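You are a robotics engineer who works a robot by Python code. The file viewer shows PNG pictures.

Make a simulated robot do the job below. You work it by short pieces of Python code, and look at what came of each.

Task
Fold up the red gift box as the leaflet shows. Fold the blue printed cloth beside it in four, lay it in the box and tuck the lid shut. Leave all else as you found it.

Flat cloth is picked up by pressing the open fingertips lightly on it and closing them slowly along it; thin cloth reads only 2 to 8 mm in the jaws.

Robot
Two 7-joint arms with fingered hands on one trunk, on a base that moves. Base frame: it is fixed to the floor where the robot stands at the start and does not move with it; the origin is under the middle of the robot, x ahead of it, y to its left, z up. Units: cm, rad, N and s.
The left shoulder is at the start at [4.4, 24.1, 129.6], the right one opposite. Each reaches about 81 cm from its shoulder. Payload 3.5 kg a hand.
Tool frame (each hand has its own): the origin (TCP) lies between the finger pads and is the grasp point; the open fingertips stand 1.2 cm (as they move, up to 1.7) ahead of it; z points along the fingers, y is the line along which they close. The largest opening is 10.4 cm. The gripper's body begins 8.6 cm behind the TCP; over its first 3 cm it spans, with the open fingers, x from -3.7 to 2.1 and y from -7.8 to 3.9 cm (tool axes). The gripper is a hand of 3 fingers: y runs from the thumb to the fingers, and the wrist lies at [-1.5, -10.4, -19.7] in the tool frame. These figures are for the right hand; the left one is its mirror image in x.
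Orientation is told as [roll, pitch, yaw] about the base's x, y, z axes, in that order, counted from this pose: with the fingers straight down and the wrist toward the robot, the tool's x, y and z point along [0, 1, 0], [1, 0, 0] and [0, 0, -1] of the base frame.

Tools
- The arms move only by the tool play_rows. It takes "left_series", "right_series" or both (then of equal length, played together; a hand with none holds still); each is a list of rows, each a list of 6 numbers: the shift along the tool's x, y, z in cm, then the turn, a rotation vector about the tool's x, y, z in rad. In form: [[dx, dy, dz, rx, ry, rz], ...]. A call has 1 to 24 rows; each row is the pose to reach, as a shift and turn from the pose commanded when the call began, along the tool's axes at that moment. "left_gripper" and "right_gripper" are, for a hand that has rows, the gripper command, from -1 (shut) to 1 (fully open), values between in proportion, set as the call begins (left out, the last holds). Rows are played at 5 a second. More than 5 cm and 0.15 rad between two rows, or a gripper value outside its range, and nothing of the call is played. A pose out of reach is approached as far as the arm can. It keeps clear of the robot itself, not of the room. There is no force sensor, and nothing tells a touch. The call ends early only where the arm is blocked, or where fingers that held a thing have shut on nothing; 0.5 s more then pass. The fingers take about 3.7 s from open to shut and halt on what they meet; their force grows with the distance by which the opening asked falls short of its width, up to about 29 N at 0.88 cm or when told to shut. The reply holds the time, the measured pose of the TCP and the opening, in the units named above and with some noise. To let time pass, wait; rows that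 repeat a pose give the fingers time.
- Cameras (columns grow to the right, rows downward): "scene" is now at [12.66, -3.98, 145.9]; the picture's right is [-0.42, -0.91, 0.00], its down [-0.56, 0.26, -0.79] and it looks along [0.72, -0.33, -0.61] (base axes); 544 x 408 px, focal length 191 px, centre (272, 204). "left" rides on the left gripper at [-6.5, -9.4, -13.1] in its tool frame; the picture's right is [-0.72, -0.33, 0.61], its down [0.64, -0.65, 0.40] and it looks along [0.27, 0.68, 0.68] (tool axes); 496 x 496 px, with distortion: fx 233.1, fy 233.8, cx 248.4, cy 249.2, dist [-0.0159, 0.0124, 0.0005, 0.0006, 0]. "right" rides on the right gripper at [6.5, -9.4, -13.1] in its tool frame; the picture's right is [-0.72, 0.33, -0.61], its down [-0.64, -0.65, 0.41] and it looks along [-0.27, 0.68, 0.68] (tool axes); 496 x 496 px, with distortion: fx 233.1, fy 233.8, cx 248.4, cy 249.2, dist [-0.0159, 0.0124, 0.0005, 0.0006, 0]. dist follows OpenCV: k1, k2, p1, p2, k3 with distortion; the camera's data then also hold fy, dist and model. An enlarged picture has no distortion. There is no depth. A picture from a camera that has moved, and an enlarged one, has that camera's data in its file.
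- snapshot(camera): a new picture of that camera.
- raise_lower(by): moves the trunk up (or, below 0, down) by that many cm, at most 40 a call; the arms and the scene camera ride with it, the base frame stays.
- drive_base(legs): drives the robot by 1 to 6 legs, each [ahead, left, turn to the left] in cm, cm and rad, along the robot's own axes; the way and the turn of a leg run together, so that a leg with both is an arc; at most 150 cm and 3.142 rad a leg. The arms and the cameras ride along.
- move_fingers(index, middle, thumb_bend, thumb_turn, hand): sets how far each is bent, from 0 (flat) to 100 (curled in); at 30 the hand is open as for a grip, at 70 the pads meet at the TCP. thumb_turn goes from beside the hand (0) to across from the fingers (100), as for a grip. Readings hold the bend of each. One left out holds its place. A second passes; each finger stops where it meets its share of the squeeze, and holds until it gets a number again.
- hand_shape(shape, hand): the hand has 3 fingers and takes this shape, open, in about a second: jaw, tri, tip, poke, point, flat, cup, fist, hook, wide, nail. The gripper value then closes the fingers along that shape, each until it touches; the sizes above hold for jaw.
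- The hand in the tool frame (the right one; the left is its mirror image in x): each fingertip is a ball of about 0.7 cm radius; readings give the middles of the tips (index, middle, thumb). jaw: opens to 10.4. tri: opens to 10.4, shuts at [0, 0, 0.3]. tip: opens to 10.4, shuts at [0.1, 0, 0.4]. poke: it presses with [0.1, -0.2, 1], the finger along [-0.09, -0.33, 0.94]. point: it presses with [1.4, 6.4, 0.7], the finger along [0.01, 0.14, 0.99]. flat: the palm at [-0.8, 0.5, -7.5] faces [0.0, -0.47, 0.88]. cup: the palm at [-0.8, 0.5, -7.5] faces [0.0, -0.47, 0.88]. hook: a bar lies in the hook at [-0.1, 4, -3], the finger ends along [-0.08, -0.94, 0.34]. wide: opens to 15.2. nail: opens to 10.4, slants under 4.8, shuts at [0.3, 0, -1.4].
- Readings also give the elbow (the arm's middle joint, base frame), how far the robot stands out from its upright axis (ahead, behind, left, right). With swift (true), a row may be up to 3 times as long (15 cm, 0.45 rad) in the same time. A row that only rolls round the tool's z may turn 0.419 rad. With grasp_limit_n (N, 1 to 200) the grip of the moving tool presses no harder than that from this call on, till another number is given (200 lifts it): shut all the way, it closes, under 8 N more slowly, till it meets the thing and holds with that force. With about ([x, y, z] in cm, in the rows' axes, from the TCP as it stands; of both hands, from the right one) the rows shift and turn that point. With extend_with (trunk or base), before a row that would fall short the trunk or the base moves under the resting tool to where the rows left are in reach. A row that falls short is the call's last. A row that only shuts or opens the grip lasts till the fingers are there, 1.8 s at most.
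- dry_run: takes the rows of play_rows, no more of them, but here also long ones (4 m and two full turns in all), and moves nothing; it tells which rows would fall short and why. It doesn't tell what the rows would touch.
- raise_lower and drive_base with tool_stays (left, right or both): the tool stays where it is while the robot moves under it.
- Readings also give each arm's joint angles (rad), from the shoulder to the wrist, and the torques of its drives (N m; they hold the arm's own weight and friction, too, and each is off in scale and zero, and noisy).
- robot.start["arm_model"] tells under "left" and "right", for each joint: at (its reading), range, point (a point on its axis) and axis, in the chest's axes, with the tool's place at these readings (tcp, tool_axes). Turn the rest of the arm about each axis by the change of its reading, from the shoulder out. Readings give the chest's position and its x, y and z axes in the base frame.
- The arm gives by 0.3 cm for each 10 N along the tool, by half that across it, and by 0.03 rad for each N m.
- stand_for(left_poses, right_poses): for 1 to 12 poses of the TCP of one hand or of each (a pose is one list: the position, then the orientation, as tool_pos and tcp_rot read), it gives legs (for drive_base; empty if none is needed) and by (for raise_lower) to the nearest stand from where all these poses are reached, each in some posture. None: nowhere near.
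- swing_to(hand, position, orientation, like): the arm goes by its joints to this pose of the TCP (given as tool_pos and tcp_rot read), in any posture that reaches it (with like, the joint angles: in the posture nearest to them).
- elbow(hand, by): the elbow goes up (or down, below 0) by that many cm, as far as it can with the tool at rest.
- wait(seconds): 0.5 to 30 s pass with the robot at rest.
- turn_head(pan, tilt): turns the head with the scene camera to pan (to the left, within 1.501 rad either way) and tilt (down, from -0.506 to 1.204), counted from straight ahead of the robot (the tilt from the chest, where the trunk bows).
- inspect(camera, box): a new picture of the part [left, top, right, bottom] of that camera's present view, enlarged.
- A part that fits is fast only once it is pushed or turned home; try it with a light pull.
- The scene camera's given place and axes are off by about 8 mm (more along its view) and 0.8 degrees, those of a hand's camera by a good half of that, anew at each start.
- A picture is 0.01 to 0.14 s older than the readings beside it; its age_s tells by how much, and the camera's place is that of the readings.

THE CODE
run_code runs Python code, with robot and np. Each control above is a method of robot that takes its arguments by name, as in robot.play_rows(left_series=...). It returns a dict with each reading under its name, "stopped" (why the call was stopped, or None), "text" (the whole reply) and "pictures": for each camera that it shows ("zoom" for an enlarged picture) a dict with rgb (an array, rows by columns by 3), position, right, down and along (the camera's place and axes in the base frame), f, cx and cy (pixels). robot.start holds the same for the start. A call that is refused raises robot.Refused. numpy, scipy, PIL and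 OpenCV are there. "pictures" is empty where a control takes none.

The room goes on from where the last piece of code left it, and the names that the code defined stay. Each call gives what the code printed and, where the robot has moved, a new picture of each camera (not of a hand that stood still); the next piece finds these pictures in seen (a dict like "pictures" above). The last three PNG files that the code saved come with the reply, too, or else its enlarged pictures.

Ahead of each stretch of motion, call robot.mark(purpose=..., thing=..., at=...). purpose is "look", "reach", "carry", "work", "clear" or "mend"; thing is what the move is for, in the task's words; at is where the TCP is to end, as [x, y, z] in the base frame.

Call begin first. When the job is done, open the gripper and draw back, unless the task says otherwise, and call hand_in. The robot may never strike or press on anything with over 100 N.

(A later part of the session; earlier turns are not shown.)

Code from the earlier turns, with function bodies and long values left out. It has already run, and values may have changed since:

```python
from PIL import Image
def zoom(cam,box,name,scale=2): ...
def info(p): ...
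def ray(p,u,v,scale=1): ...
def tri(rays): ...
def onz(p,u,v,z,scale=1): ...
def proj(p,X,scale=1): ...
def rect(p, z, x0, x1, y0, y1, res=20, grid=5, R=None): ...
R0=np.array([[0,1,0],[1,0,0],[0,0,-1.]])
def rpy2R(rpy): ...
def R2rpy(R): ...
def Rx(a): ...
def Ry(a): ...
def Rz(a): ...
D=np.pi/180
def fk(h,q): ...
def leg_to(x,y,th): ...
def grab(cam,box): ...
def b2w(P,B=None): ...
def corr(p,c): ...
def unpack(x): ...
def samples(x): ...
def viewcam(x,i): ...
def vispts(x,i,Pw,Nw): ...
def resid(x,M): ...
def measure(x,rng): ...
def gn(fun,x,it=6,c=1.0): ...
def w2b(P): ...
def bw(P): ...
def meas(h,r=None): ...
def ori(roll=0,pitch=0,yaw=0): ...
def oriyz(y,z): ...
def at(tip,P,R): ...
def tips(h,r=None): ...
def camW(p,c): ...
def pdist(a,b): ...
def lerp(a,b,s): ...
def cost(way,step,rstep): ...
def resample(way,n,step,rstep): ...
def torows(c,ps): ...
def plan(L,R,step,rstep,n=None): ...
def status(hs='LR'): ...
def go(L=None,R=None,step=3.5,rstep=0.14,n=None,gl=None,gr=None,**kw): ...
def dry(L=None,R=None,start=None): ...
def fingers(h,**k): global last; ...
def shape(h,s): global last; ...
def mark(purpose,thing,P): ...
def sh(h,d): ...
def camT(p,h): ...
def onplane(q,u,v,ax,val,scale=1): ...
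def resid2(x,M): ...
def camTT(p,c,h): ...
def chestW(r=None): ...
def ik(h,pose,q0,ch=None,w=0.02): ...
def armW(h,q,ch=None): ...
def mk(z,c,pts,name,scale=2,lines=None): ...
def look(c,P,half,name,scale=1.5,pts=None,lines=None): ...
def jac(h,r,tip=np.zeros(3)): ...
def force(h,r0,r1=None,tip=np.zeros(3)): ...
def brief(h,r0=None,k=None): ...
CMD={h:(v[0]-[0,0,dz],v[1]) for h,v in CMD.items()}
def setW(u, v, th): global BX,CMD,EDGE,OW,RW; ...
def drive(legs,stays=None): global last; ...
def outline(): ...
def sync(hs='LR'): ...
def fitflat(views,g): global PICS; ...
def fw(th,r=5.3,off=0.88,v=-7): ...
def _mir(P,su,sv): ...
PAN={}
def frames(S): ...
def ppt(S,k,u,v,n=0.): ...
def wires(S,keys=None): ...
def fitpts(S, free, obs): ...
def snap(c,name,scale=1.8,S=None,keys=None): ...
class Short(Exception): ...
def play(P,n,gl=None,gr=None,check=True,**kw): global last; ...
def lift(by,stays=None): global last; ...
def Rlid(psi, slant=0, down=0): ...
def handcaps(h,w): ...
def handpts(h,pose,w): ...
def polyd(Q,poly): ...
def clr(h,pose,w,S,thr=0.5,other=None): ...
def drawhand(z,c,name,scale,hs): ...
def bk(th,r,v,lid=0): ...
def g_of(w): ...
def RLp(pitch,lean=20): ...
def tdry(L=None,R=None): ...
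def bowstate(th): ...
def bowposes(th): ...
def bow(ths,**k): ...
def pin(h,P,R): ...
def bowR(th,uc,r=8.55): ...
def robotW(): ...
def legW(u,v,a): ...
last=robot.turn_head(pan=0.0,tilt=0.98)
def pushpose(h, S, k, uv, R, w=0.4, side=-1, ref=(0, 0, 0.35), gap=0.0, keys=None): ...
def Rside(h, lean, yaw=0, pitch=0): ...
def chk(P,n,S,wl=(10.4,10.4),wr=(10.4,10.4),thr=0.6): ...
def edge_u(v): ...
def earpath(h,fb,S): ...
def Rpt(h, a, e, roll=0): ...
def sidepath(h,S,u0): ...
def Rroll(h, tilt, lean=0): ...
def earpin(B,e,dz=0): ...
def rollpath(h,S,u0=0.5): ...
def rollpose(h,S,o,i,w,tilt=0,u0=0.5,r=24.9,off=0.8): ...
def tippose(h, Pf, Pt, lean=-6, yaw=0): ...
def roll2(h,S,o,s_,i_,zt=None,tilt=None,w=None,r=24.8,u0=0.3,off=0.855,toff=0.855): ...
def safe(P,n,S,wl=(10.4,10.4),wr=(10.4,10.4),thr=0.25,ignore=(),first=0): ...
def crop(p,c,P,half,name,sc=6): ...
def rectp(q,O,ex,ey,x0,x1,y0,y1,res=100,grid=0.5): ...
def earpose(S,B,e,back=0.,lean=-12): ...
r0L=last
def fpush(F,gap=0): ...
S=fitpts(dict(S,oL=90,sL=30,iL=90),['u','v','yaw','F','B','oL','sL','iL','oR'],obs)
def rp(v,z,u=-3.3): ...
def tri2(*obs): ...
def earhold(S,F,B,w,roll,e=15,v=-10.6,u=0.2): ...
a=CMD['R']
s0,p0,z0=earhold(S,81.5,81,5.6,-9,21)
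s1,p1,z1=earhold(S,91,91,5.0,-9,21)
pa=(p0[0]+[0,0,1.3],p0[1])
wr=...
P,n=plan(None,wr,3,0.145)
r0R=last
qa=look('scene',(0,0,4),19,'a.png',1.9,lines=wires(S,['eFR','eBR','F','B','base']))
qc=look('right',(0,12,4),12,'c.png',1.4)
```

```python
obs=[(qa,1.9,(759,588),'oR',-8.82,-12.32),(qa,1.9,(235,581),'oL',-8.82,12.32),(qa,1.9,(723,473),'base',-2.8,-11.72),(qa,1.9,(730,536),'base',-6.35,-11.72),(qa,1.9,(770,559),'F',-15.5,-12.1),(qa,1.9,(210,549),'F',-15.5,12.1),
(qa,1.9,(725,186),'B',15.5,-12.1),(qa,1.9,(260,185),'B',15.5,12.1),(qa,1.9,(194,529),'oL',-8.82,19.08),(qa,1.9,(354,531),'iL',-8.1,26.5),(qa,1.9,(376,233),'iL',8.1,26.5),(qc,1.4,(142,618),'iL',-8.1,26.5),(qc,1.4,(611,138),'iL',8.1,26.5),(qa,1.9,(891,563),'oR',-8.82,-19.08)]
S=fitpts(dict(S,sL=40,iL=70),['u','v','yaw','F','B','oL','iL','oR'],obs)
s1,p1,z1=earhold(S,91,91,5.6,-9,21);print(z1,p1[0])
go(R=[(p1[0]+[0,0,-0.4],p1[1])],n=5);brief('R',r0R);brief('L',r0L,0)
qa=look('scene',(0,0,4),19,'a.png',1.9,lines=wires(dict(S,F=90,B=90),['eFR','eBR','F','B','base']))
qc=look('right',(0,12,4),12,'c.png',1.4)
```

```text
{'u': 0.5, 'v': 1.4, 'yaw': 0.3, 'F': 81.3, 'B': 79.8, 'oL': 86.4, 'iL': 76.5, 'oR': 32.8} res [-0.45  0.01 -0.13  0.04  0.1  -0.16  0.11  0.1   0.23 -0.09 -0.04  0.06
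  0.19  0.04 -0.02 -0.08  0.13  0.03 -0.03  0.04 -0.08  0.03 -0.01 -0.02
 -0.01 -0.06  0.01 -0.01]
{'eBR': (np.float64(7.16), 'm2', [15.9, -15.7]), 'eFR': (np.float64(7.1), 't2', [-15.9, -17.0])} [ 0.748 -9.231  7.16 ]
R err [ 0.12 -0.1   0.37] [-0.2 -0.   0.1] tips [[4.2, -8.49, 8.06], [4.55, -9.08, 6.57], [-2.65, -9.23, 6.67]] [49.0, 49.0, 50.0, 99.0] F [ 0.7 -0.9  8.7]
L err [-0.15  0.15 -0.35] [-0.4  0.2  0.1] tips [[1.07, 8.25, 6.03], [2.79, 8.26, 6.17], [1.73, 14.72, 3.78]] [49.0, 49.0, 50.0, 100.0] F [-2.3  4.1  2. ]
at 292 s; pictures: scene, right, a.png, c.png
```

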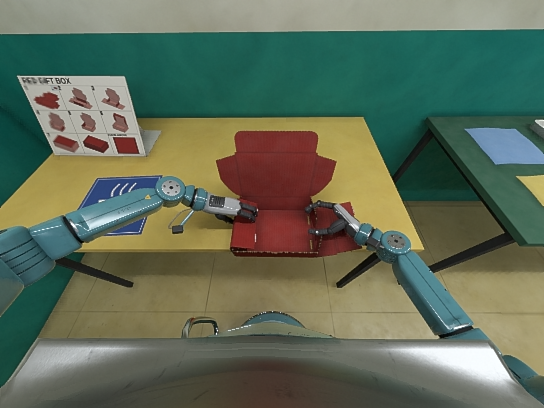

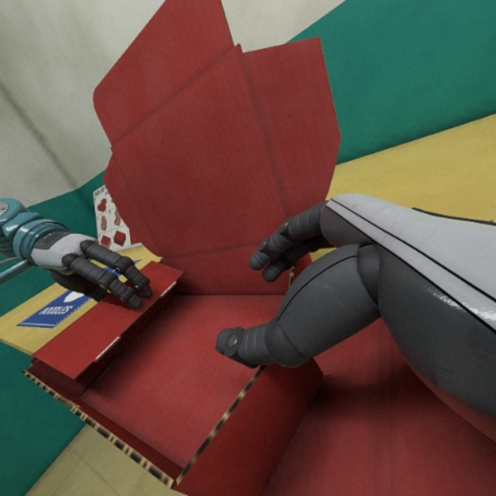

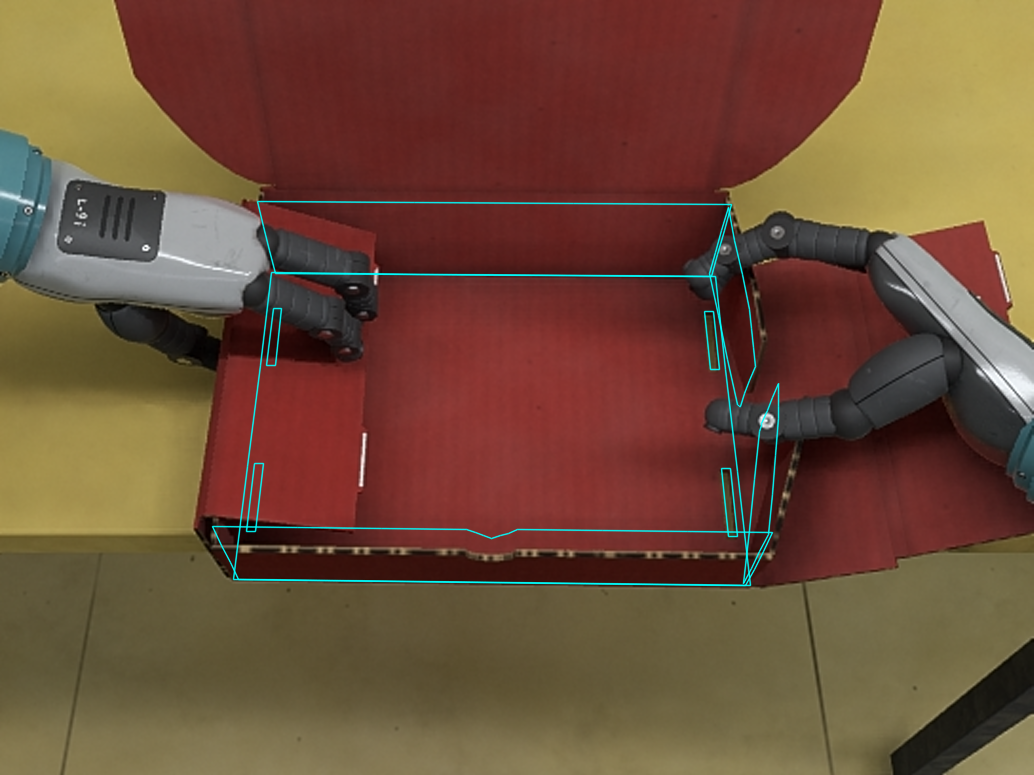

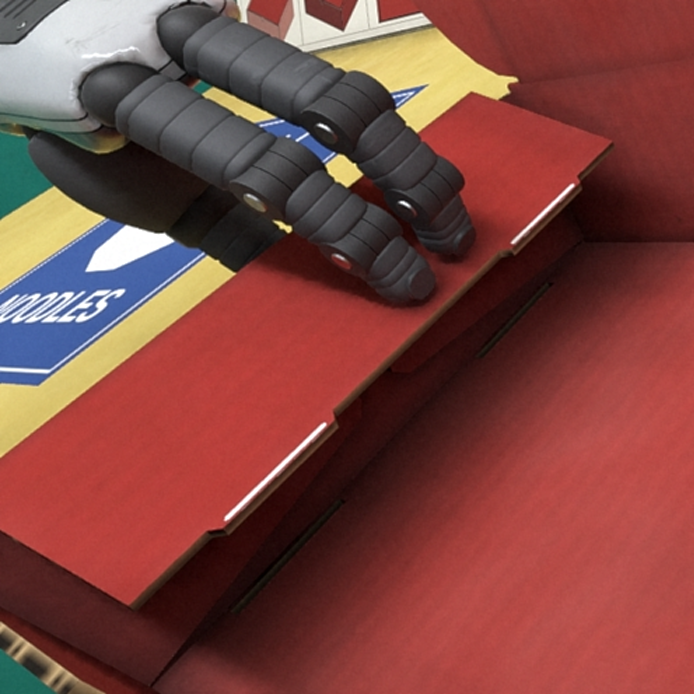

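```python
go(R=[sh('R',(0,1.3,-0.7))],n=4,gr=g_of(4.4));brief('R',r0R);brief('L',r0L,0)
qa=look('scene',(0,0,4),19,'a.png',1.9,lines=wires(dict(S,F=90,B=90),['eFR','eBR','F','B','base']))
qc=look('right',(0,12,4),12,'c.png',1.4)
```

```text
STOP stopped in row 4 (right hand): the held thing left the tool; the commanded pose is now the measured one {'stopped in row 4 (right hand)': 'the held thing left the tool; the commanded pose is now the measured one'}
Traceback (most recent call last):
  File "code151", line 1, in <module>
    go(R=[sh('R',(0,1.3,-0.7))],n=4,gr=g_of(4.4));brief('R',r0R);brief('L',r0L,0)
    ~~^^^^^^^^^^^^^^^^^^^^^^^^^^^^^^^^^^^^^^^^^^^
Short: ended early
at 294 s; pictures: scene, right
```

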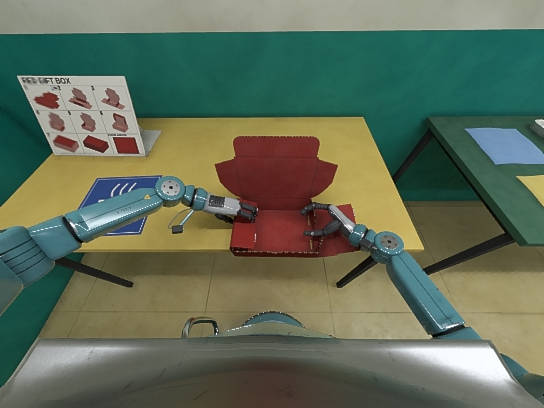

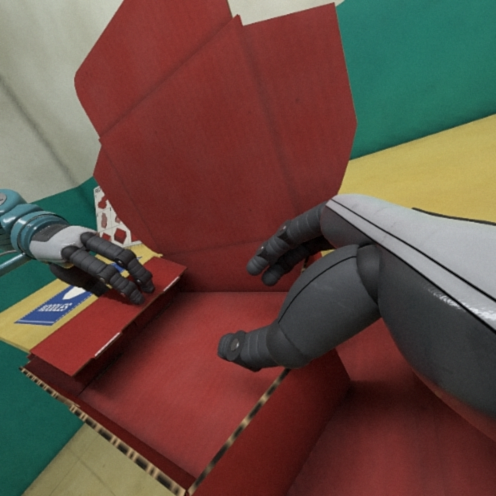

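```python
status();brief('R',r0R)
qa=look('scene',(0,0,4),19,'a.png',1.9,lines=wires(dict(S,F=90,B=90),['eFR','eBR','F','B','base']))
qc=look('right',(-3,-10,4),12,'c.png',1.4)
```

```text
L p [ 1.67 11.61  5.35] rpy [  6. -21. -91.] err [-0.15  0.19 -0.29] [-0.4  0.2  0.1] w 5.38 [49.0, 49.0, 49.0, 100.0] 
   tips [[1.06, 8.33, 6.14], [2.79, 8.3, 6.23], [1.73, 14.76, 3.84]] q [0.87, 0.75, -1.25, 1.55, -1.13, 0.72, 1.72]
R p [ 0.93 -7.98  6.5 ] rpy [68. -9.  4.] err [0. 0. 0.] [0. 0. 0.] w 5.0 [53.0, 51.0, 48.0, 100.0] 
   tips [[3.7, -7.23, 7.37], [4.19, -7.79, 5.78], [-2.78, -7.97, 5.71]] q [-0.0, 0.43, -0.26, 1.64, 1.81, -0.64, -0.32]
R err [0. 0. 0.] [0. 0. 0.] tips [[3.7, -7.23, 7.37], [4.19, -7.79, 5.78], [-2.78, -7.97, 5.71]] [53.0, 51.0, 48.0, 100.0] F [ 0.1 -1.7  2.7]
at 294 s; pictures: a.png, c.png
```

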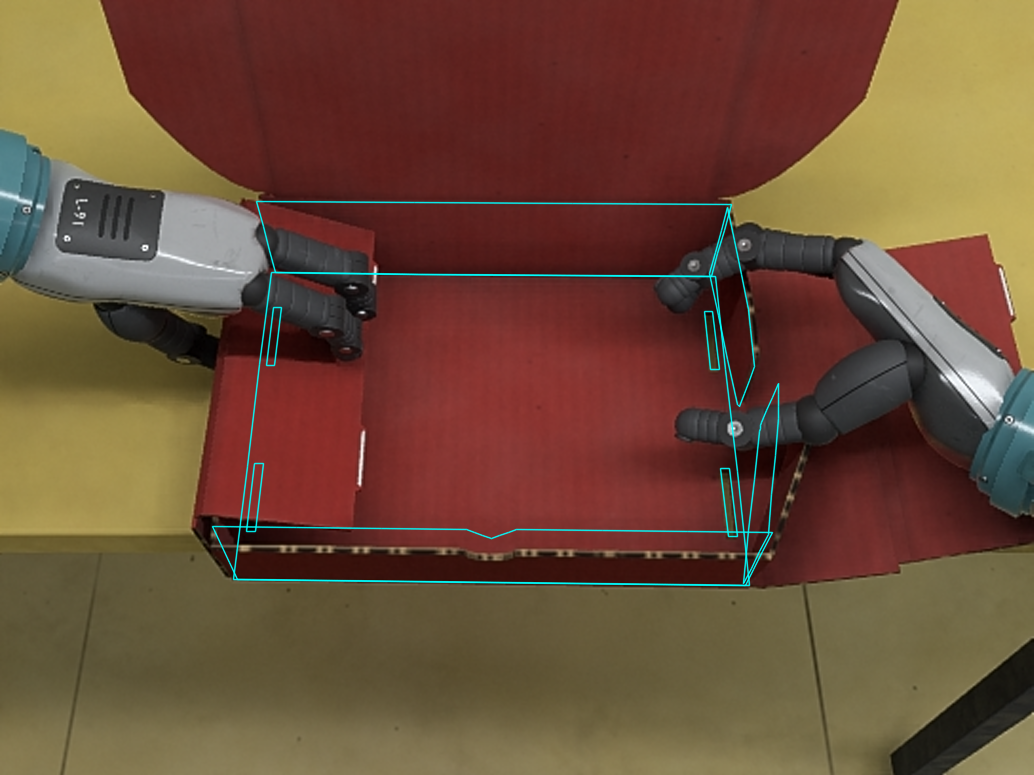

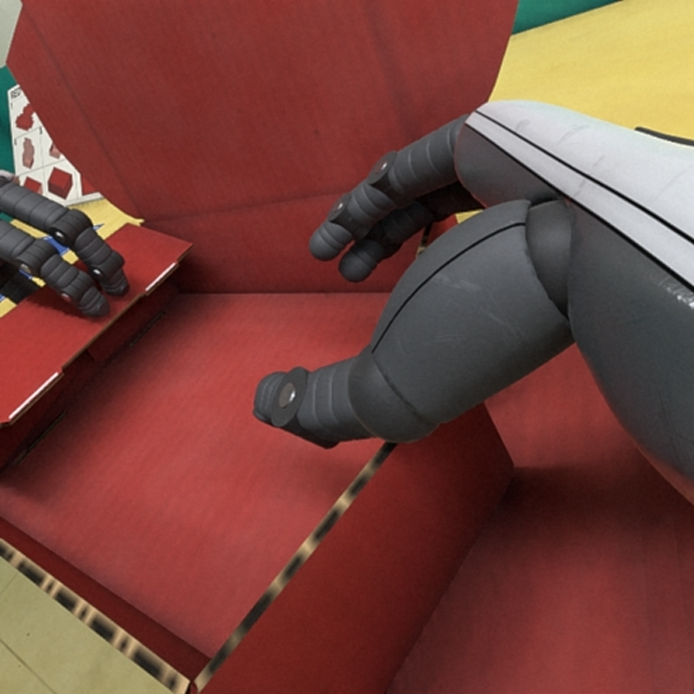

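```python
p,R=CMD['R']
go(R=[(p+[0,0,-0.85],Ry(-5*D)@R)],n=3);brief('R',r0R);brief('L',r0L,0)
qa=look('scene',(0,0,4),19,'a.png',1.9,lines=wires(dict(S,F=90,B=90),['F','B','base']))
qc=look('right',(0,12,4),12,'c.png',1.4)
```

```text
R err [ 0.21 -0.17  0.38] [-0.3  0.5  0.2] tips [[3.83, -7.38, 7.11], [4.16, -7.9, 5.62], [-1.47, -7.95, 5.32]] [53.0, 53.0, 54.0, 100.0] F [ 2.5 -3.6 10.1]
L err [-0.15  0.19 -0.31] [-0.4  0.2  0.1] tips [[1.08, 8.27, 6.07], [2.79, 8.3, 6.21], [1.73, 14.76, 3.82]] [49.0, 49.0, 50.0, 100.0] F [-2.   4.1  1.6]
at 295 s; pictures: scene, right, a.png, c.png
```

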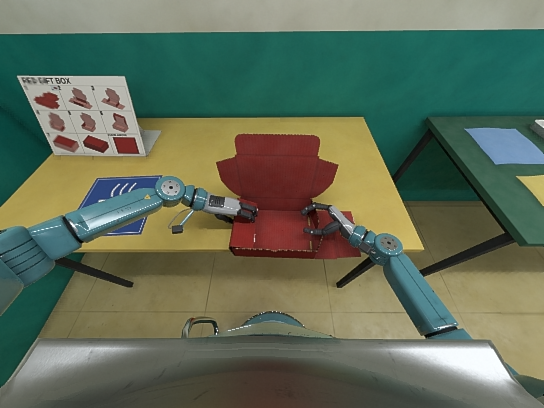

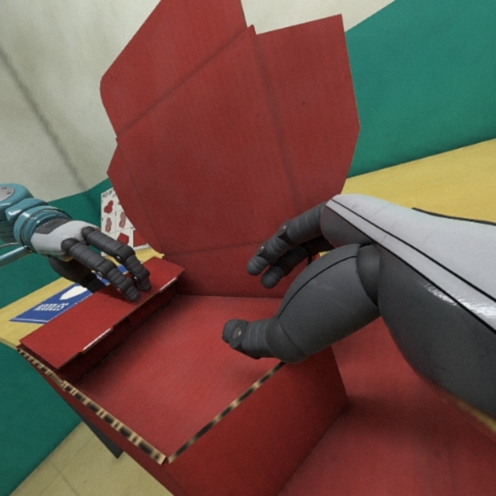

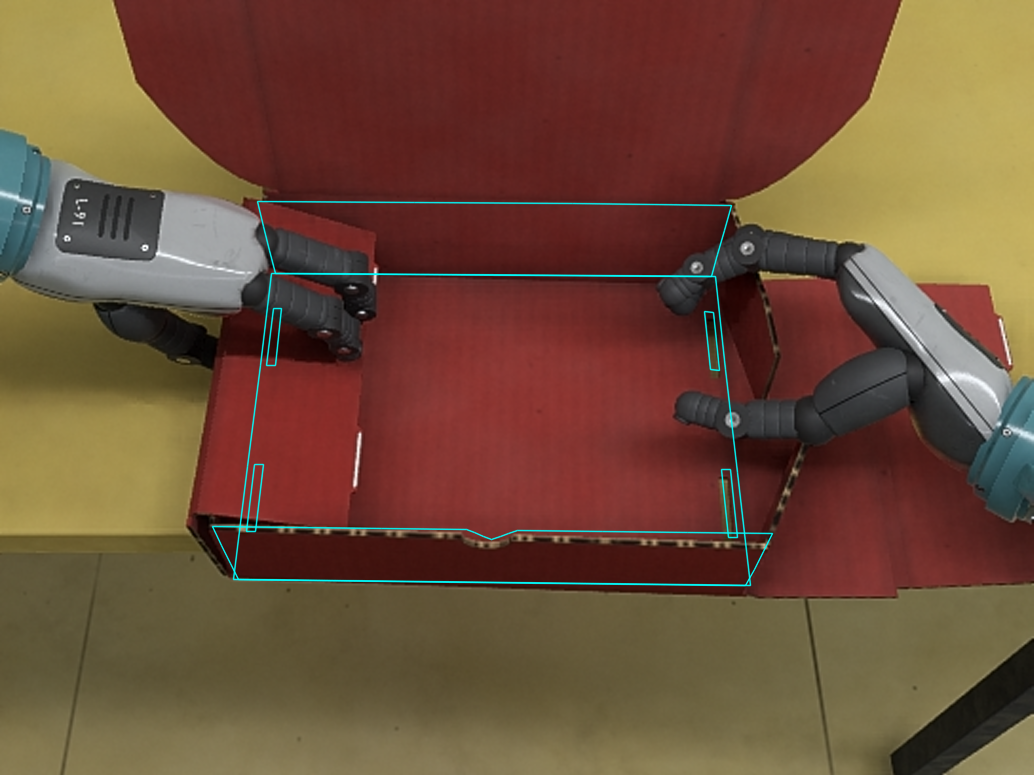

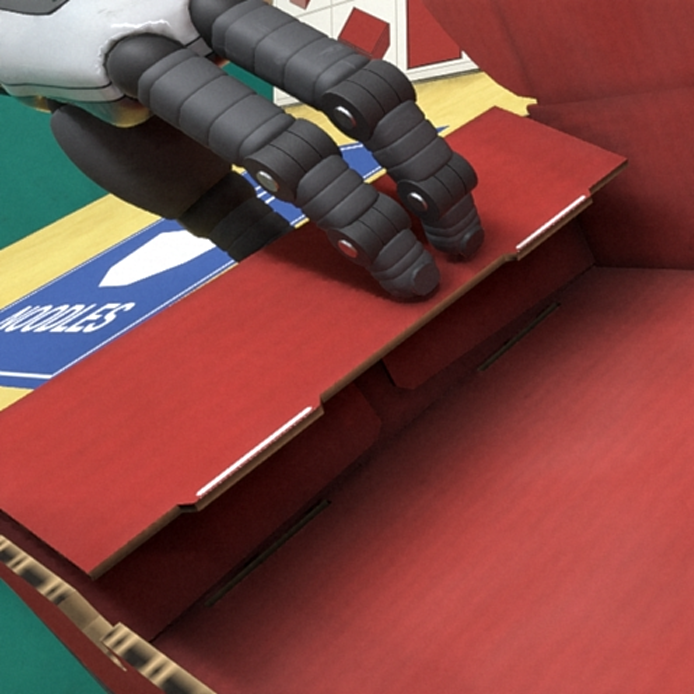

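```python
obs=[(qa,1.9,(750,596),'oR',-8.82,-12.32),(qa,1.9,(229,576),'oL',-8.82,12.32),(qa,1.9,(722,480),'base',-2.8,-11.72),(qa,1.9,(767,546),'F',-15.5,-12.1),(qa,1.9,(212,526),'F',-15.5,12.1),
(qa,1.9,(734,202),'B',15.5,-12.1),(qa,1.9,(264,194),'B',15.5,12.1),(qa,1.9,(187,526),'oL',-8.82,19.08),(qa,1.9,(349,524),'iL',-8.1,26.5),(qa,1.9,(376,233),'iL',8.1,26.5),(qc,1.4,(92,574),'iL',-8.1,26.5),(qc,1.4,(627,160),'iL',8.1,26.5),(qa,1.9,(897,597),'oR',-8.82,-19.08),
(qc,1.4,(482,369),'base',2.8,11.72),(qc,1.4,(557,306),'base',6.35,11.72),(qc,1.4,(328,503),'base',-2.8,11.72),(qc,1.4,(208,602),'base',-6.35,11.72)]
S=fitpts(dict(S,sL=40,iL=75,oR=3,F=89,B=87),['u','v','yaw','F','B','oL','iL','oR'],obs)
U0=1.4
PL=[roll2('L',S,90,42,75,zt=3.8,u0=U0),roll2('L',S,90,48,84,zt=3.4,u0=U0),roll2('L',S,90,56,91,zt=3.0,u0=U0),roll2('L',S,90,63,99,zt=2.6,u0=U0),roll2('L',S,90,70,106,zt=2.3,u0=U0)]
mark('mend','left inner wall of the gift box',PL[-1][1][0])
def errz(h): return (meas(h)[0]-CMD[h][0])[2]
for s,p,w,t in PL[:4]:
    go(L=[p],n=2,gl=g_of(w-0.1),grasp_limit_n=18);print(s['sL']+s['iL'],round(w,1),last['left_gripper_width']);brief('L',r0L,0)
    if errz('L')>0.35: print('resists');break
qa=look('scene',(0,0,4),19,'a.png',1.9)
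qc=look('right',(0,12,3),11,'c.png',1.5)
```

```text
{'u': 0.3, 'v': 1.4, 'yaw': -0.9, 'F': 89.2, 'B': 85.7, 'oL': 85.1, 'iL': 77.0, 'oR': 7.0} res [-0.14  0.05  0.01  0.18  0.13 -0.12  0.12 -0.06 -0.18  0.02  0.06  0.09
 -0.09 -0.11  0.14  0.04 -0.1   0.35 -0.02  0.01 -0.06 -0.07  0.03 -0.09
 -0.1  -0.05 -0.01  0.05  0.08 -0.1   0.12 -0.09  0.12  0.08]
117 5.1 3.98
L err [-0.1   0.25 -0.29] [-0.2  0.   0.2] tips [[0.96, 9.37, 5.48], [2.63, 9.15, 5.77], [1.82, 14.16, 4.04]] [57.0, 55.0, 54.0, 100.0] F [-0.9  6.   1.5]
132 4.4 4.24
L err [-0.12  0.21 -0.26] [-0.5  0.4  0.2] tips [[0.88, 9.28, 4.42], [2.61, 9.26, 4.71], [1.79, 14.71, 3.4]] [55.0, 55.0, 52.0, 100.0] F [-2.8  2.3  2.4]
147 3.5 3.42
L err [-0.1   0.26 -0.26] [-0.6  0.4  0.2] tips [[0.83, 9.99, 3.39], [2.58, 9.96, 3.58], [1.59, 14.42, 3.12]] [58.0, 58.0, 58.0, 100.0] F [-3.1  2.7  2.5]
162 2.5 2.24
L err [-0.05  0.44 -0.23] [-0.4  0.1  0.2] tips [[1.0, 11.66, 2.73], [2.7, 11.5, 2.91], [1.57, 14.2, 2.79]] [68.0, 65.0, 62.0, 100.0] F [-3.4  7.2  4.7]
at 299 s; pictures: scene, left, a.png, c.png
```

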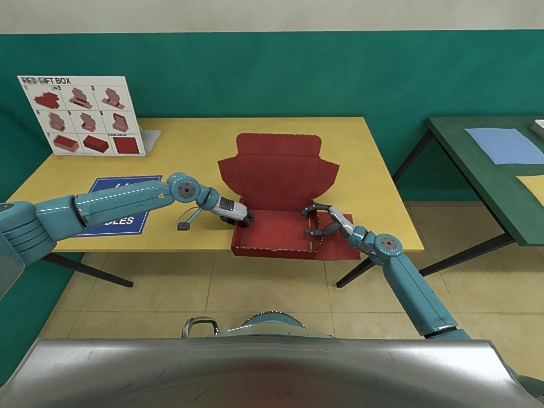

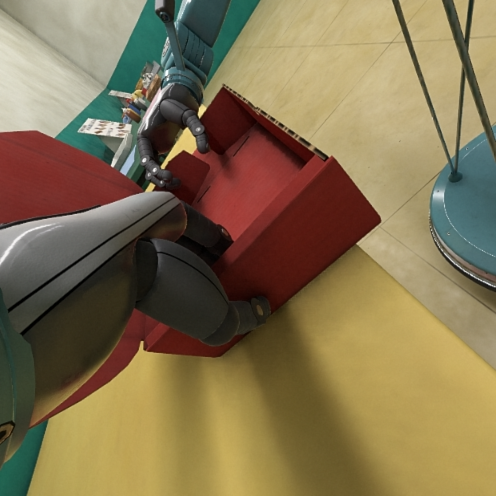

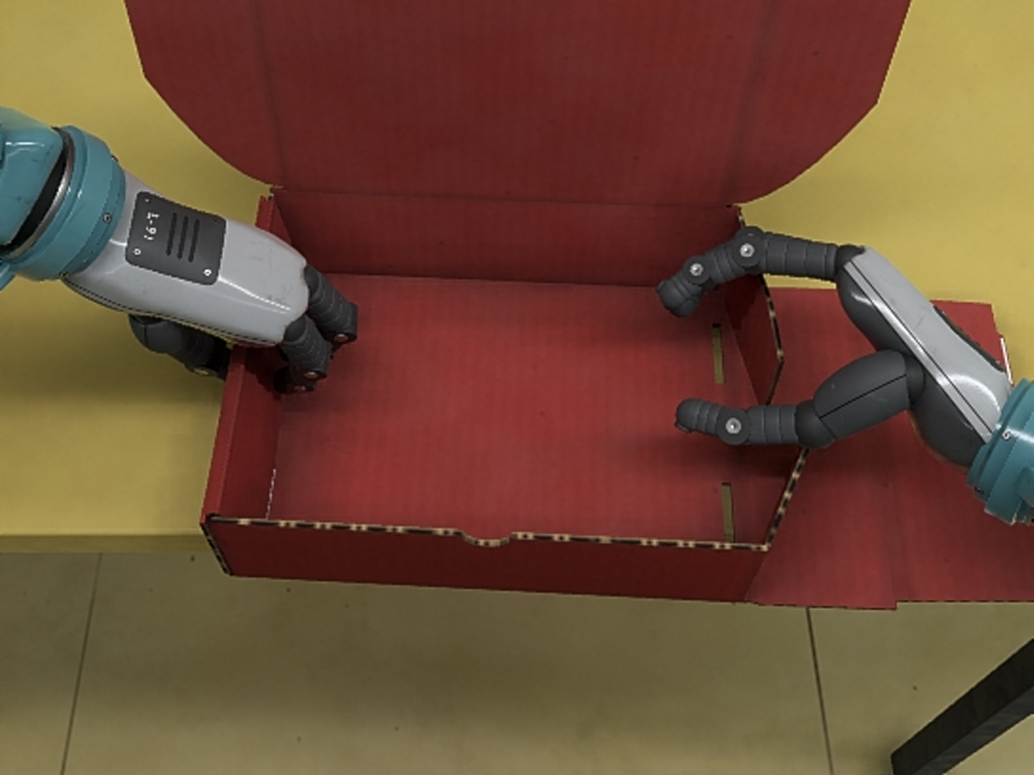

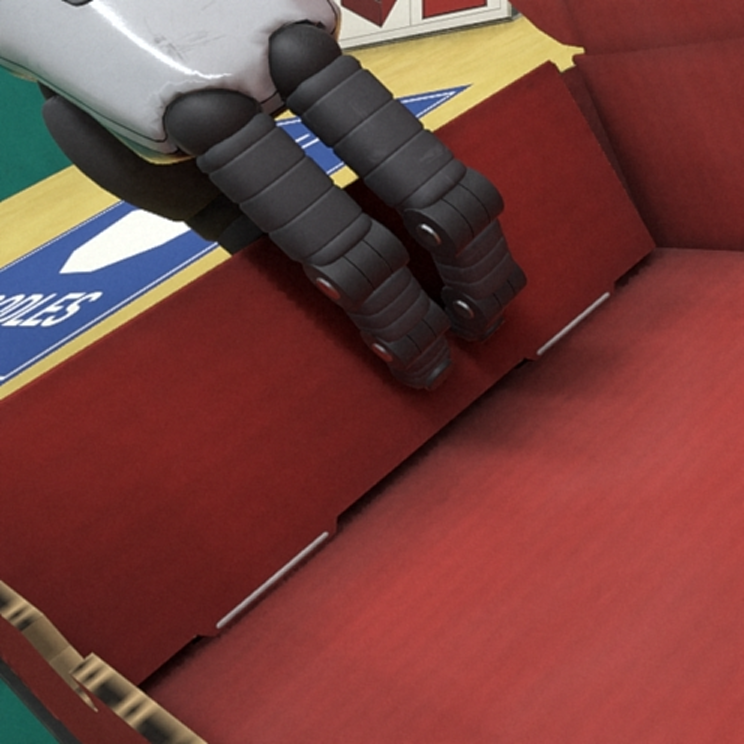

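```python
pf=(np.array([2.0,13.05,2.6]),Rz(-3*D)@Rroll('L',-1,-4))
go(L=[pf],n=7,gl=g_of(0.2),grasp_limit_n=16);brief('L',r0L,0);print(last['left_gripper_width'])
qa=look('scene',(0,0,4),19,'a.png',1.9)
qc=look('right',(-4.3,13,0.4),3.5,'c.png',1.4)
qb=look('right',(4.8,12.7,0.4),3.5,'b.png',1.4)
```

```text
L err [-0.22  0.06  0.09] [-0.7  0.3  0. ] tips [[1.07, 12.07, 2.55], [2.72, 11.89, 2.62], [1.75, 13.97, 2.55]] [70.0, 69.0, 65.0, 100.0] F [-6.8  2.9 10.3]
1.48
at 301 s; pictures: scene, left, a.png, c.png, b.png
```

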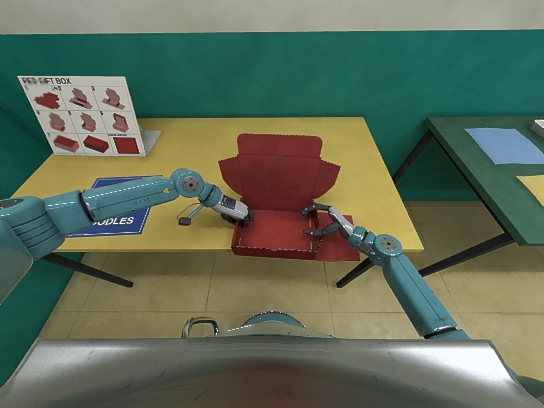

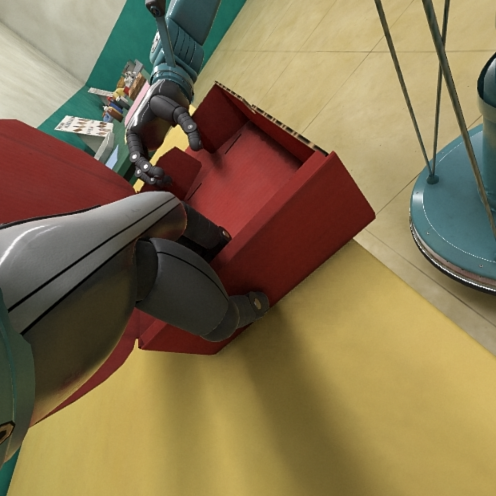

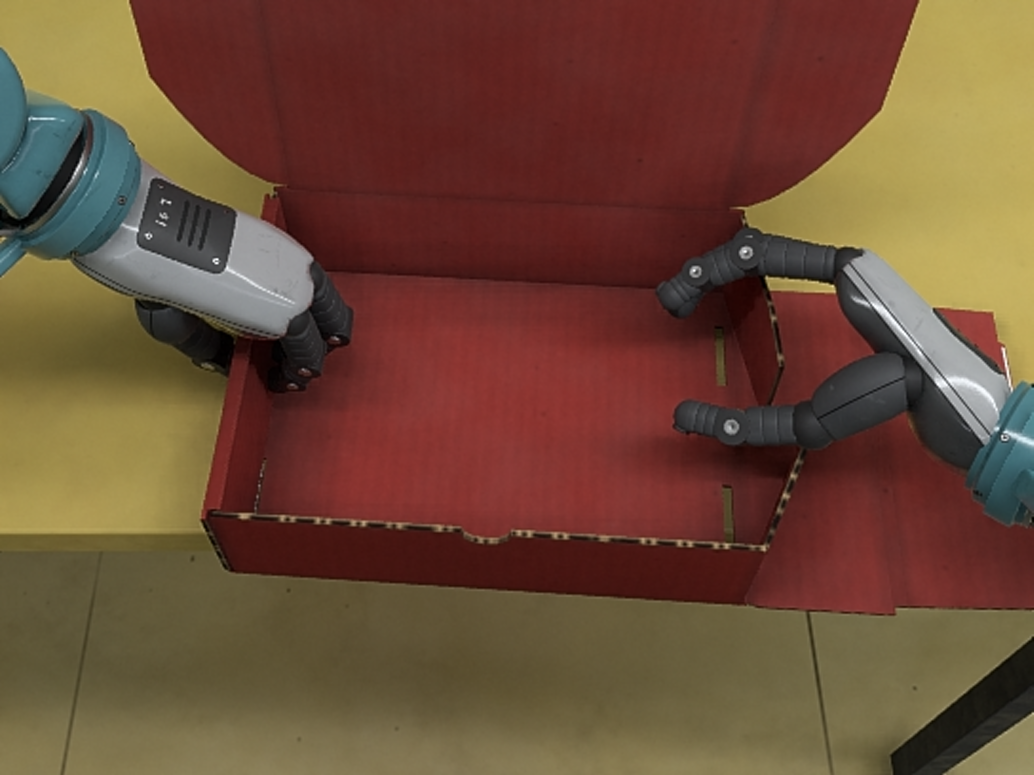

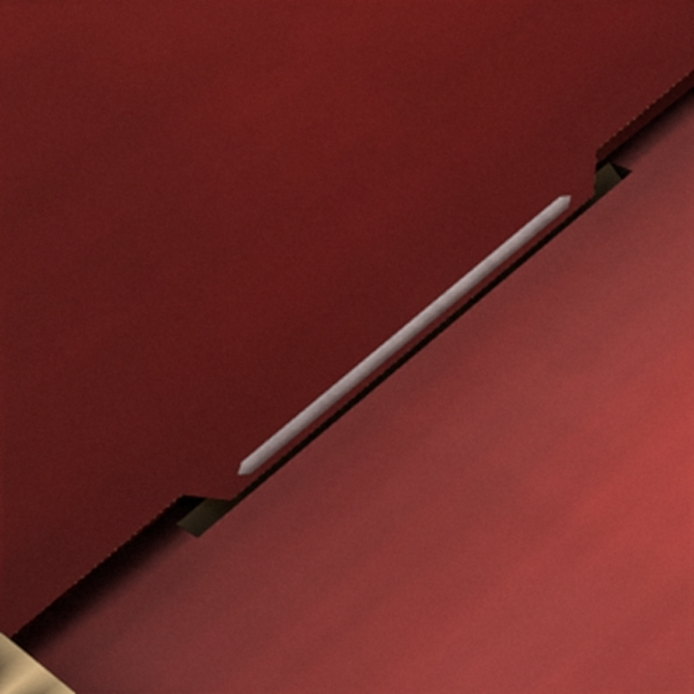

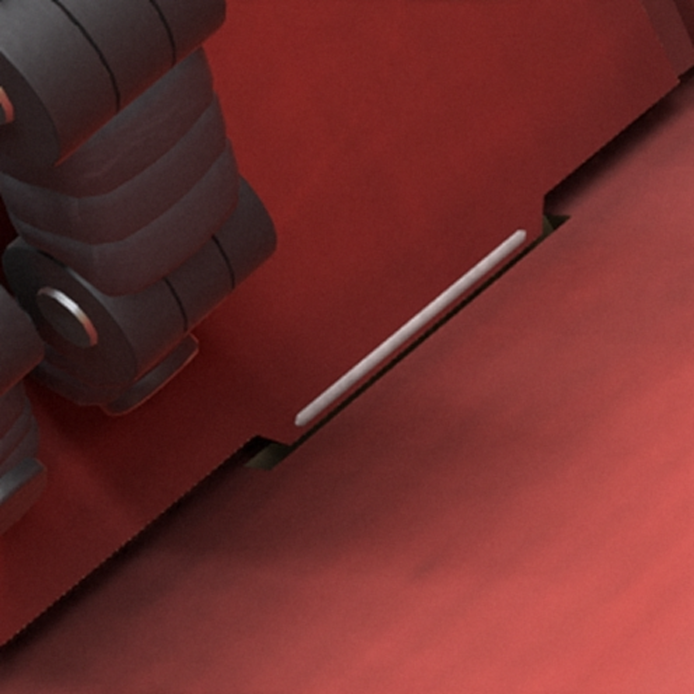

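```python
obs=[(qa,1.9,(748,604),'oR',-8.82,-12.32),(qa,1.9,(229,571),'oL',-8.82,12.32),(qa,1.9,(727,485),'base',-2.8,-11.72),(qa,1.9,(720,326),'base',6.35,-11.72),(qa,1.9,(721,386),'base',2.8,-11.72),(qa,1.9,(767,549),'F',-15.5,-12.1),(qa,1.9,(213,512),'F',-15.5,12.1),
(qa,1.9,(742,210),'B',15.5,-12.1),(qa,1.9,(277,189),'B',15.5,12.1),(qa,1.9,(204,519),'oL',-8.82,19.08),(qa,1.9,(895,614),'oR',-8.82,-19.08),(qa,1.9,(266,196),'oL',8.82,19.08),
(qc,1.4,(198,538),'base',-6.35,11.5),(qc,1.4,(631,172),'base',-2.8,11.5),(qb,1.4,(268,470),'base',2.8,11.5),(qb,1.4,(569,217),'base',6.35,11.5)]
S=fitpts(dict(S,oL=90,sL=65,iL=113),['u','v','yaw','F','B','oL','oR'],obs)
print('ridge',ppt(S,'iL',-5,19.88),ppt(S,'iL',-3,19.88),'edge',edge_u(13))
Rq=Rz(S['yaw']*D)@Ry(-5*D)@Rz(30*D)@R0
MID=np.array([-0.57,-0.05,0.33])
def rq(u,dv,dz): 
    return at(MID,ppt(S,'iL',u,19.88)+[0,dv,0.855+dz],Rq)
pq=rq(-4.0,-0.1,0)
print(np.array([[0.63,0.9,0.37],[-1.17,0.93,0.33],[0.03,-1.06,0.3]])@Rq.T+pq[0])
print(clr('R',pq,0.4,S,1.2,('L',meas('L'),1.0)))
a=CMD['R'];pa=rq(-4.0,-0.1,0.7)
wr=[(a[0]+[0,0,4.5],a[1]),(np.array([-4,2,12.]),lerp(a,pa,0.7)[1]),(pa[0]+[-0.6,-2,1.2],Rq),pa]
P,n=plan(None,wr,3,0.145);print(n)
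for i in range(n): print(i,P['R'][i][0].round(1),clr('R',P['R'][i],max(0.4,4.4-0.56*i),dict(S,eFR=65,eBR=75),0.6,('L',meas('L'),1.0)))
tdry(R=P['R']+[rq(-4,-0.3,-2.5)])
```

```text
{'u': 0.2, 'v': 1.1, 'yaw': -2.6, 'F': 91.9, 'B': 85.3, 'oL': 89.8, 'oR': 2.2} res [-0.05  0.09  0.03  0.15  0.04  0.03 -0.04  0.04  0.08 -0.03  0.1  -0.1
 -0.14  0.07  0.16  0.01 -0.22 -0.08 -0.04  0.09 -0.07 -0.05  0.04 -0.09
  0.1  -0.03  0.05  0.01  0.04  0.01 -0.01  0.03]
ridge [-4.302 12.946  7.236] [-2.304 12.855  7.236] edge -5.8056664128300755
[[-3.009 14.303  8.07 ]
 [-2.161 12.719  8.191]
 [-4.474 12.868  8.018]]
{'eFL:m3': 1.1, 'eFL:t3': 0.8, 'oL:i3': 0.5, 'oL:m3': 0.6, 'oL:t3': 0.5, 'sL:i3': 0.5, 'sL:m2': 1.1, 'sL:m3': 0.0, 'sL:t3': -0.1, 'iL:i3': 0.8, 'iL:m2': 1.1, 'iL:m3': 0.0, 'iL:t3': -0.1, 'hand:i1': 0.2, 'hand:i2': 0.7, 'hand:m1': -1.5, 'hand:m2': -0.9, 'hand:m3': 1.0}
12
0 [ 0.9 -8.   8.5] {}
1 [ 0.6 -7.3 10.3] {}
2 [-0.2 -5.7 10.6] {}
3 [-1.  -4.1 10.9] {}
4 [-1.8 -2.5 11.2] {}
5 [-2.6 -0.9 11.5] {}
6 [-3.3  0.7 11.8] {}
7 [-4.   2.5 11.9] {}
8 [-4.1  5.3 11.4] {}
9 [-4.1  8.1 10.9] {}
10 [-4.1 10.9 10.4] {'hand:m1': -0.3, 'hand:m2': -0.4, 'hand:m3': -0.1}
11 [-3.5 13.3  9.1] {'hand:i1': 0.2, 'hand:i2': 0.4, 'hand:m1': -1.7, 'hand:m2': -1.4, 'hand:m3': 0.6}
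every row is in reach
at 301 s; pictures: scene
```

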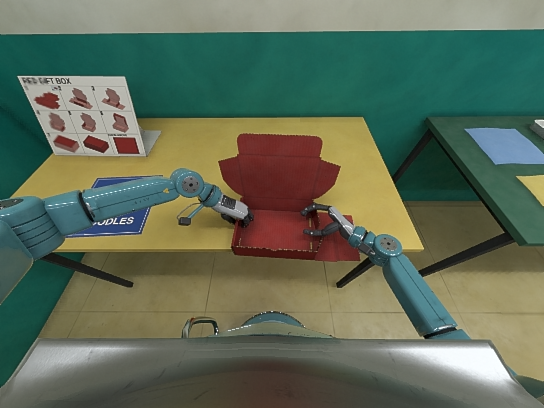

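```python
Rp=Rz(S['yaw']*D)@Rroll('R',0,-4)
def rq(u,dv,dz): return at((-0.27,0.92,.35),ppt(S,'iL',u,19.88)+[0,dv,0.855+dz],Rp)
pa=rq(-4.3,-0.1,0.5)
print(clr('R',pa,0.4,S,1.0,('L',meas('L'),1.0)))
wr=[(a[0]+[0,0,4.5],a[1]),(np.array([-5,1,12.]),lerp(a,pa,0.75)[1]),(pa[0]+[-0.8,-2,1.3],Rp),pa]
P,n=plan(None,wr,3,0.145);print(n)
safe(P,n,dict(S,eFR=65,eBR=75),(1,1),(4.4,0.4),0.3,first=1)
mark('reach','top of the left wall of the gift box',pa[0])
play(P,n,gr=g_of(0.4),grasp_limit_n=30);r0R=last;brief('R');brief('L',r0L,0)
qd=look('right',(-7.5,13,6.8),2.5,'a.png',1.3)
qc=look('left',(-7.5,13.3,7),3,'c.png',1.3)
qb=look('right',(-4.0,12.8,0.4),3.2,'b.png',1.4)
```

```text
{'oL:i3': 0.9, 'sL:i3': 0.4, 'sL:m3': 0.5, 'iL:i3': 0.4, 'iL:m3': 0.5}
15
R err [-0.06 -0.01 -0.  ] [ 0.   0.5 -0.1] tips [[-4.51, 12.88, 8.42], [-2.86, 12.74, 8.62], [-4.0, 10.95, 8.6]] [69.0, 69.0, 69.0, 100.0] 
L err [-0.18  0.07  0.13] [-0.7  0.3  0. ] tips [[1.21, 12.01, 2.36], [2.77, 11.9, 2.66], [1.82, 13.95, 2.59]] [69.0, 69.0, 66.0, 100.0] F [-5.   2.4  8.9]
at 305 s; pictures: scene, right, a.png, c.png, b.png
```

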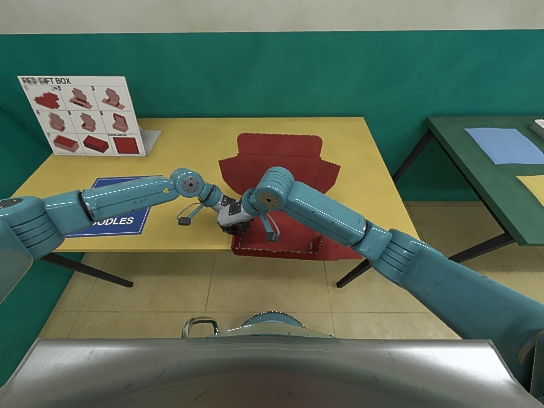

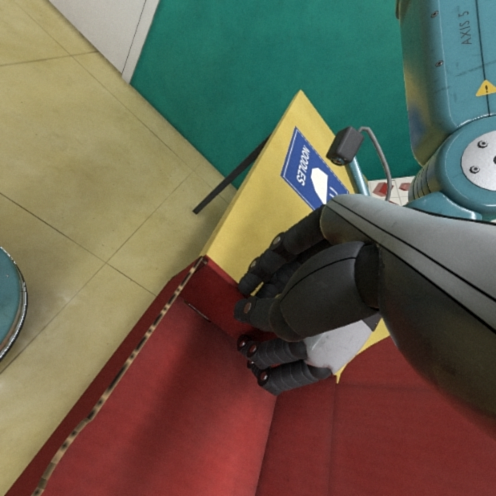

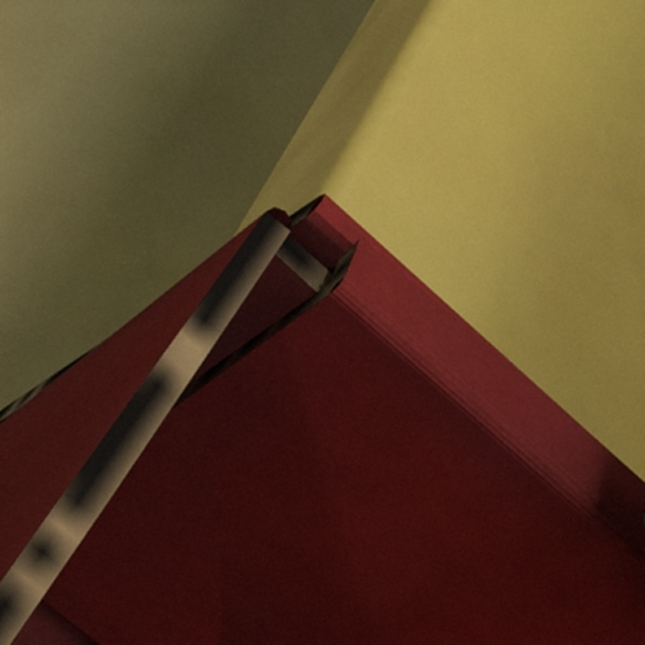

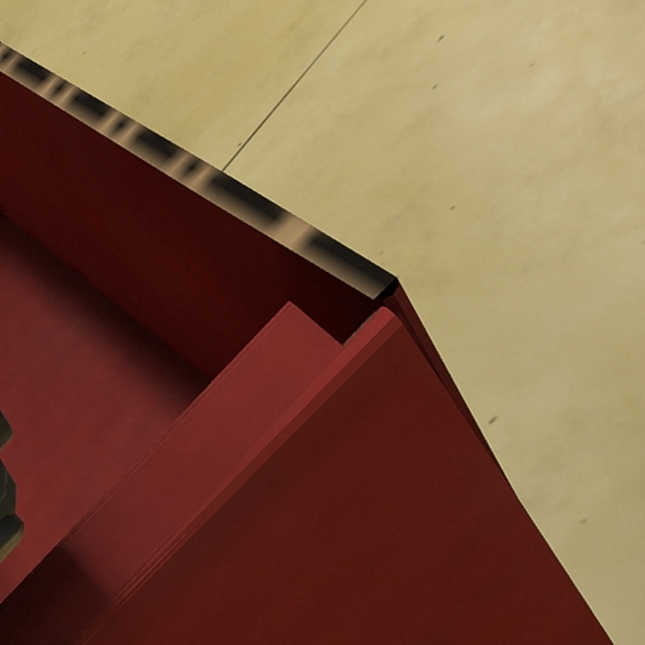

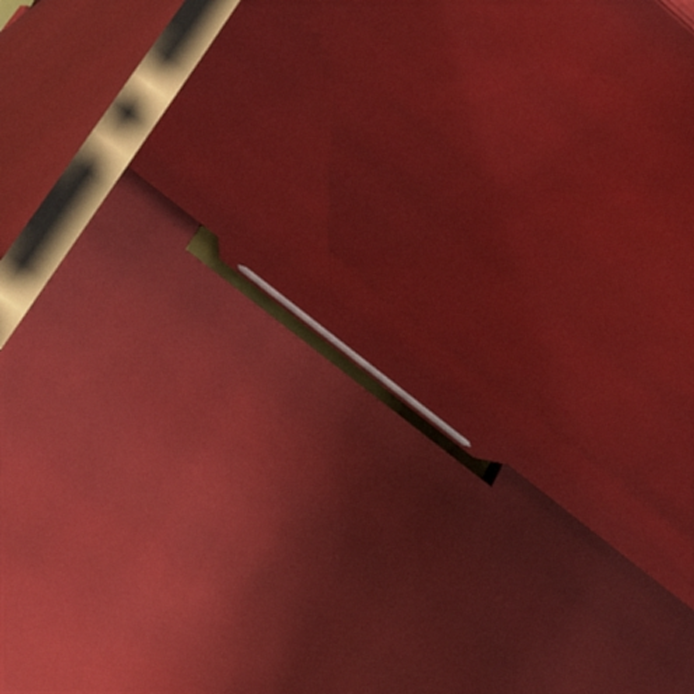

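```python
b=rectp(qb,(0,0,0.27),(0,1,0),(1,0,0),12,14,-6.3,-1.5,160,0.25)
Image.fromarray(b).save('a.png')
Ps=ppt(S,'base',-4.6,-11.72);print(Ps)
qe=look('left',Ps,3.5,'b.png',1.4)
b=rectp(qe,(0,0,0.27),(0,1,0),(1,0,0),Ps[1]-1.2,Ps[1]+1.2,Ps[0]-2.4,Ps[0]+2.4,160,0.25)
Image.fromarray(b).save('c.png');print(qb['position'],qe['position'])
```

```text
[ -4.958 -10.389   0.135]
[-12.127   2.822  21.228] [-4.932 22.934 15.446]
at 305 s; pictures: a.png, b.png, c.png
```

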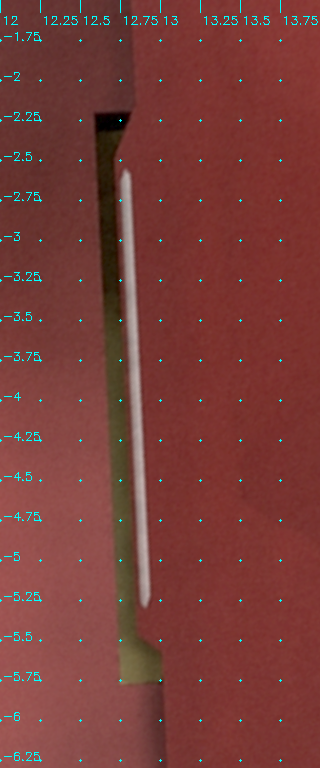

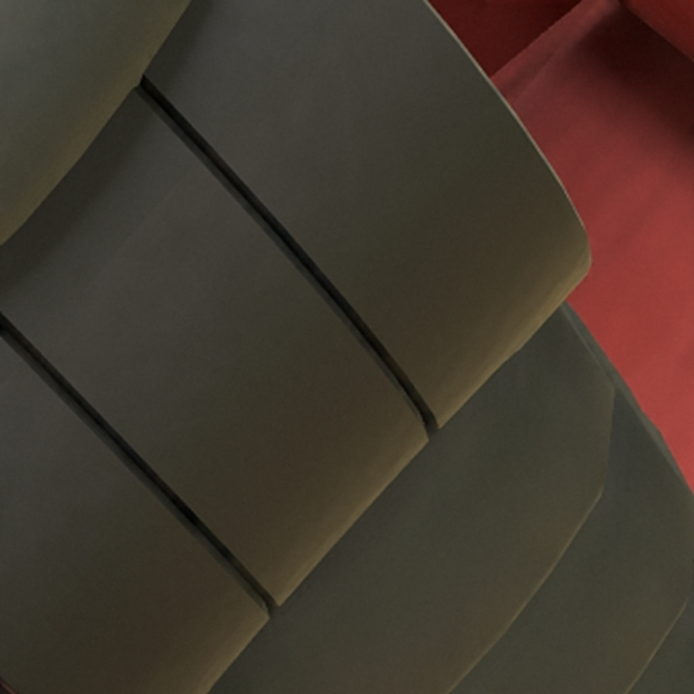

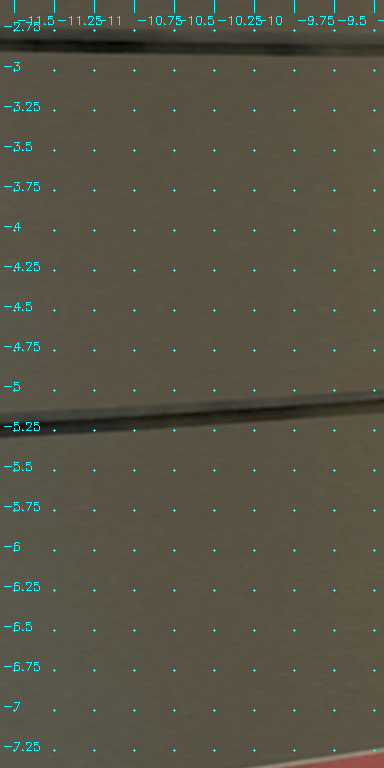

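```python
mark('work','left inner wall of the gift box, till its tabs click',rq(-4.3,-0.3,-1.7)[0])
go(R=[rq(-4.3,-0.05,0),rq(-4.3,-0.3,-1.7)],n=5);brief('R',r0R,0);brief('L',r0L,0)
qd=look('right',(-7.5,13,6.8),2.5,'a.png',1.3)
qc=look('left',(-7.5,13.3,7),3,'c.png',1.3)
qb=look('right',(-4.0,12.8,0.4),3.2,'b.png',1.4)
```

```text
R err [0.01 0.23 1.03] [ 1.1 -0.2 -0.1] tips [[-4.48, 12.48, 7.41], [-2.84, 12.48, 7.74], [-4.02, 11.0, 7.43]] [71.0, 71.0, 68.0, 100.0] F [ 1.4 -1.5 19. ]
L err [-0.19  0.1   0.03] [-0.6  0.2  0.2] tips [[1.2, 12.04, 2.26], [2.76, 11.93, 2.56], [1.81, 13.98, 2.49]] [69.0, 69.0, 66.0, 100.0] F [-3.9  2.1  7.5]
at 306 s; pictures: scene, right, a.png, c.png, b.png
```

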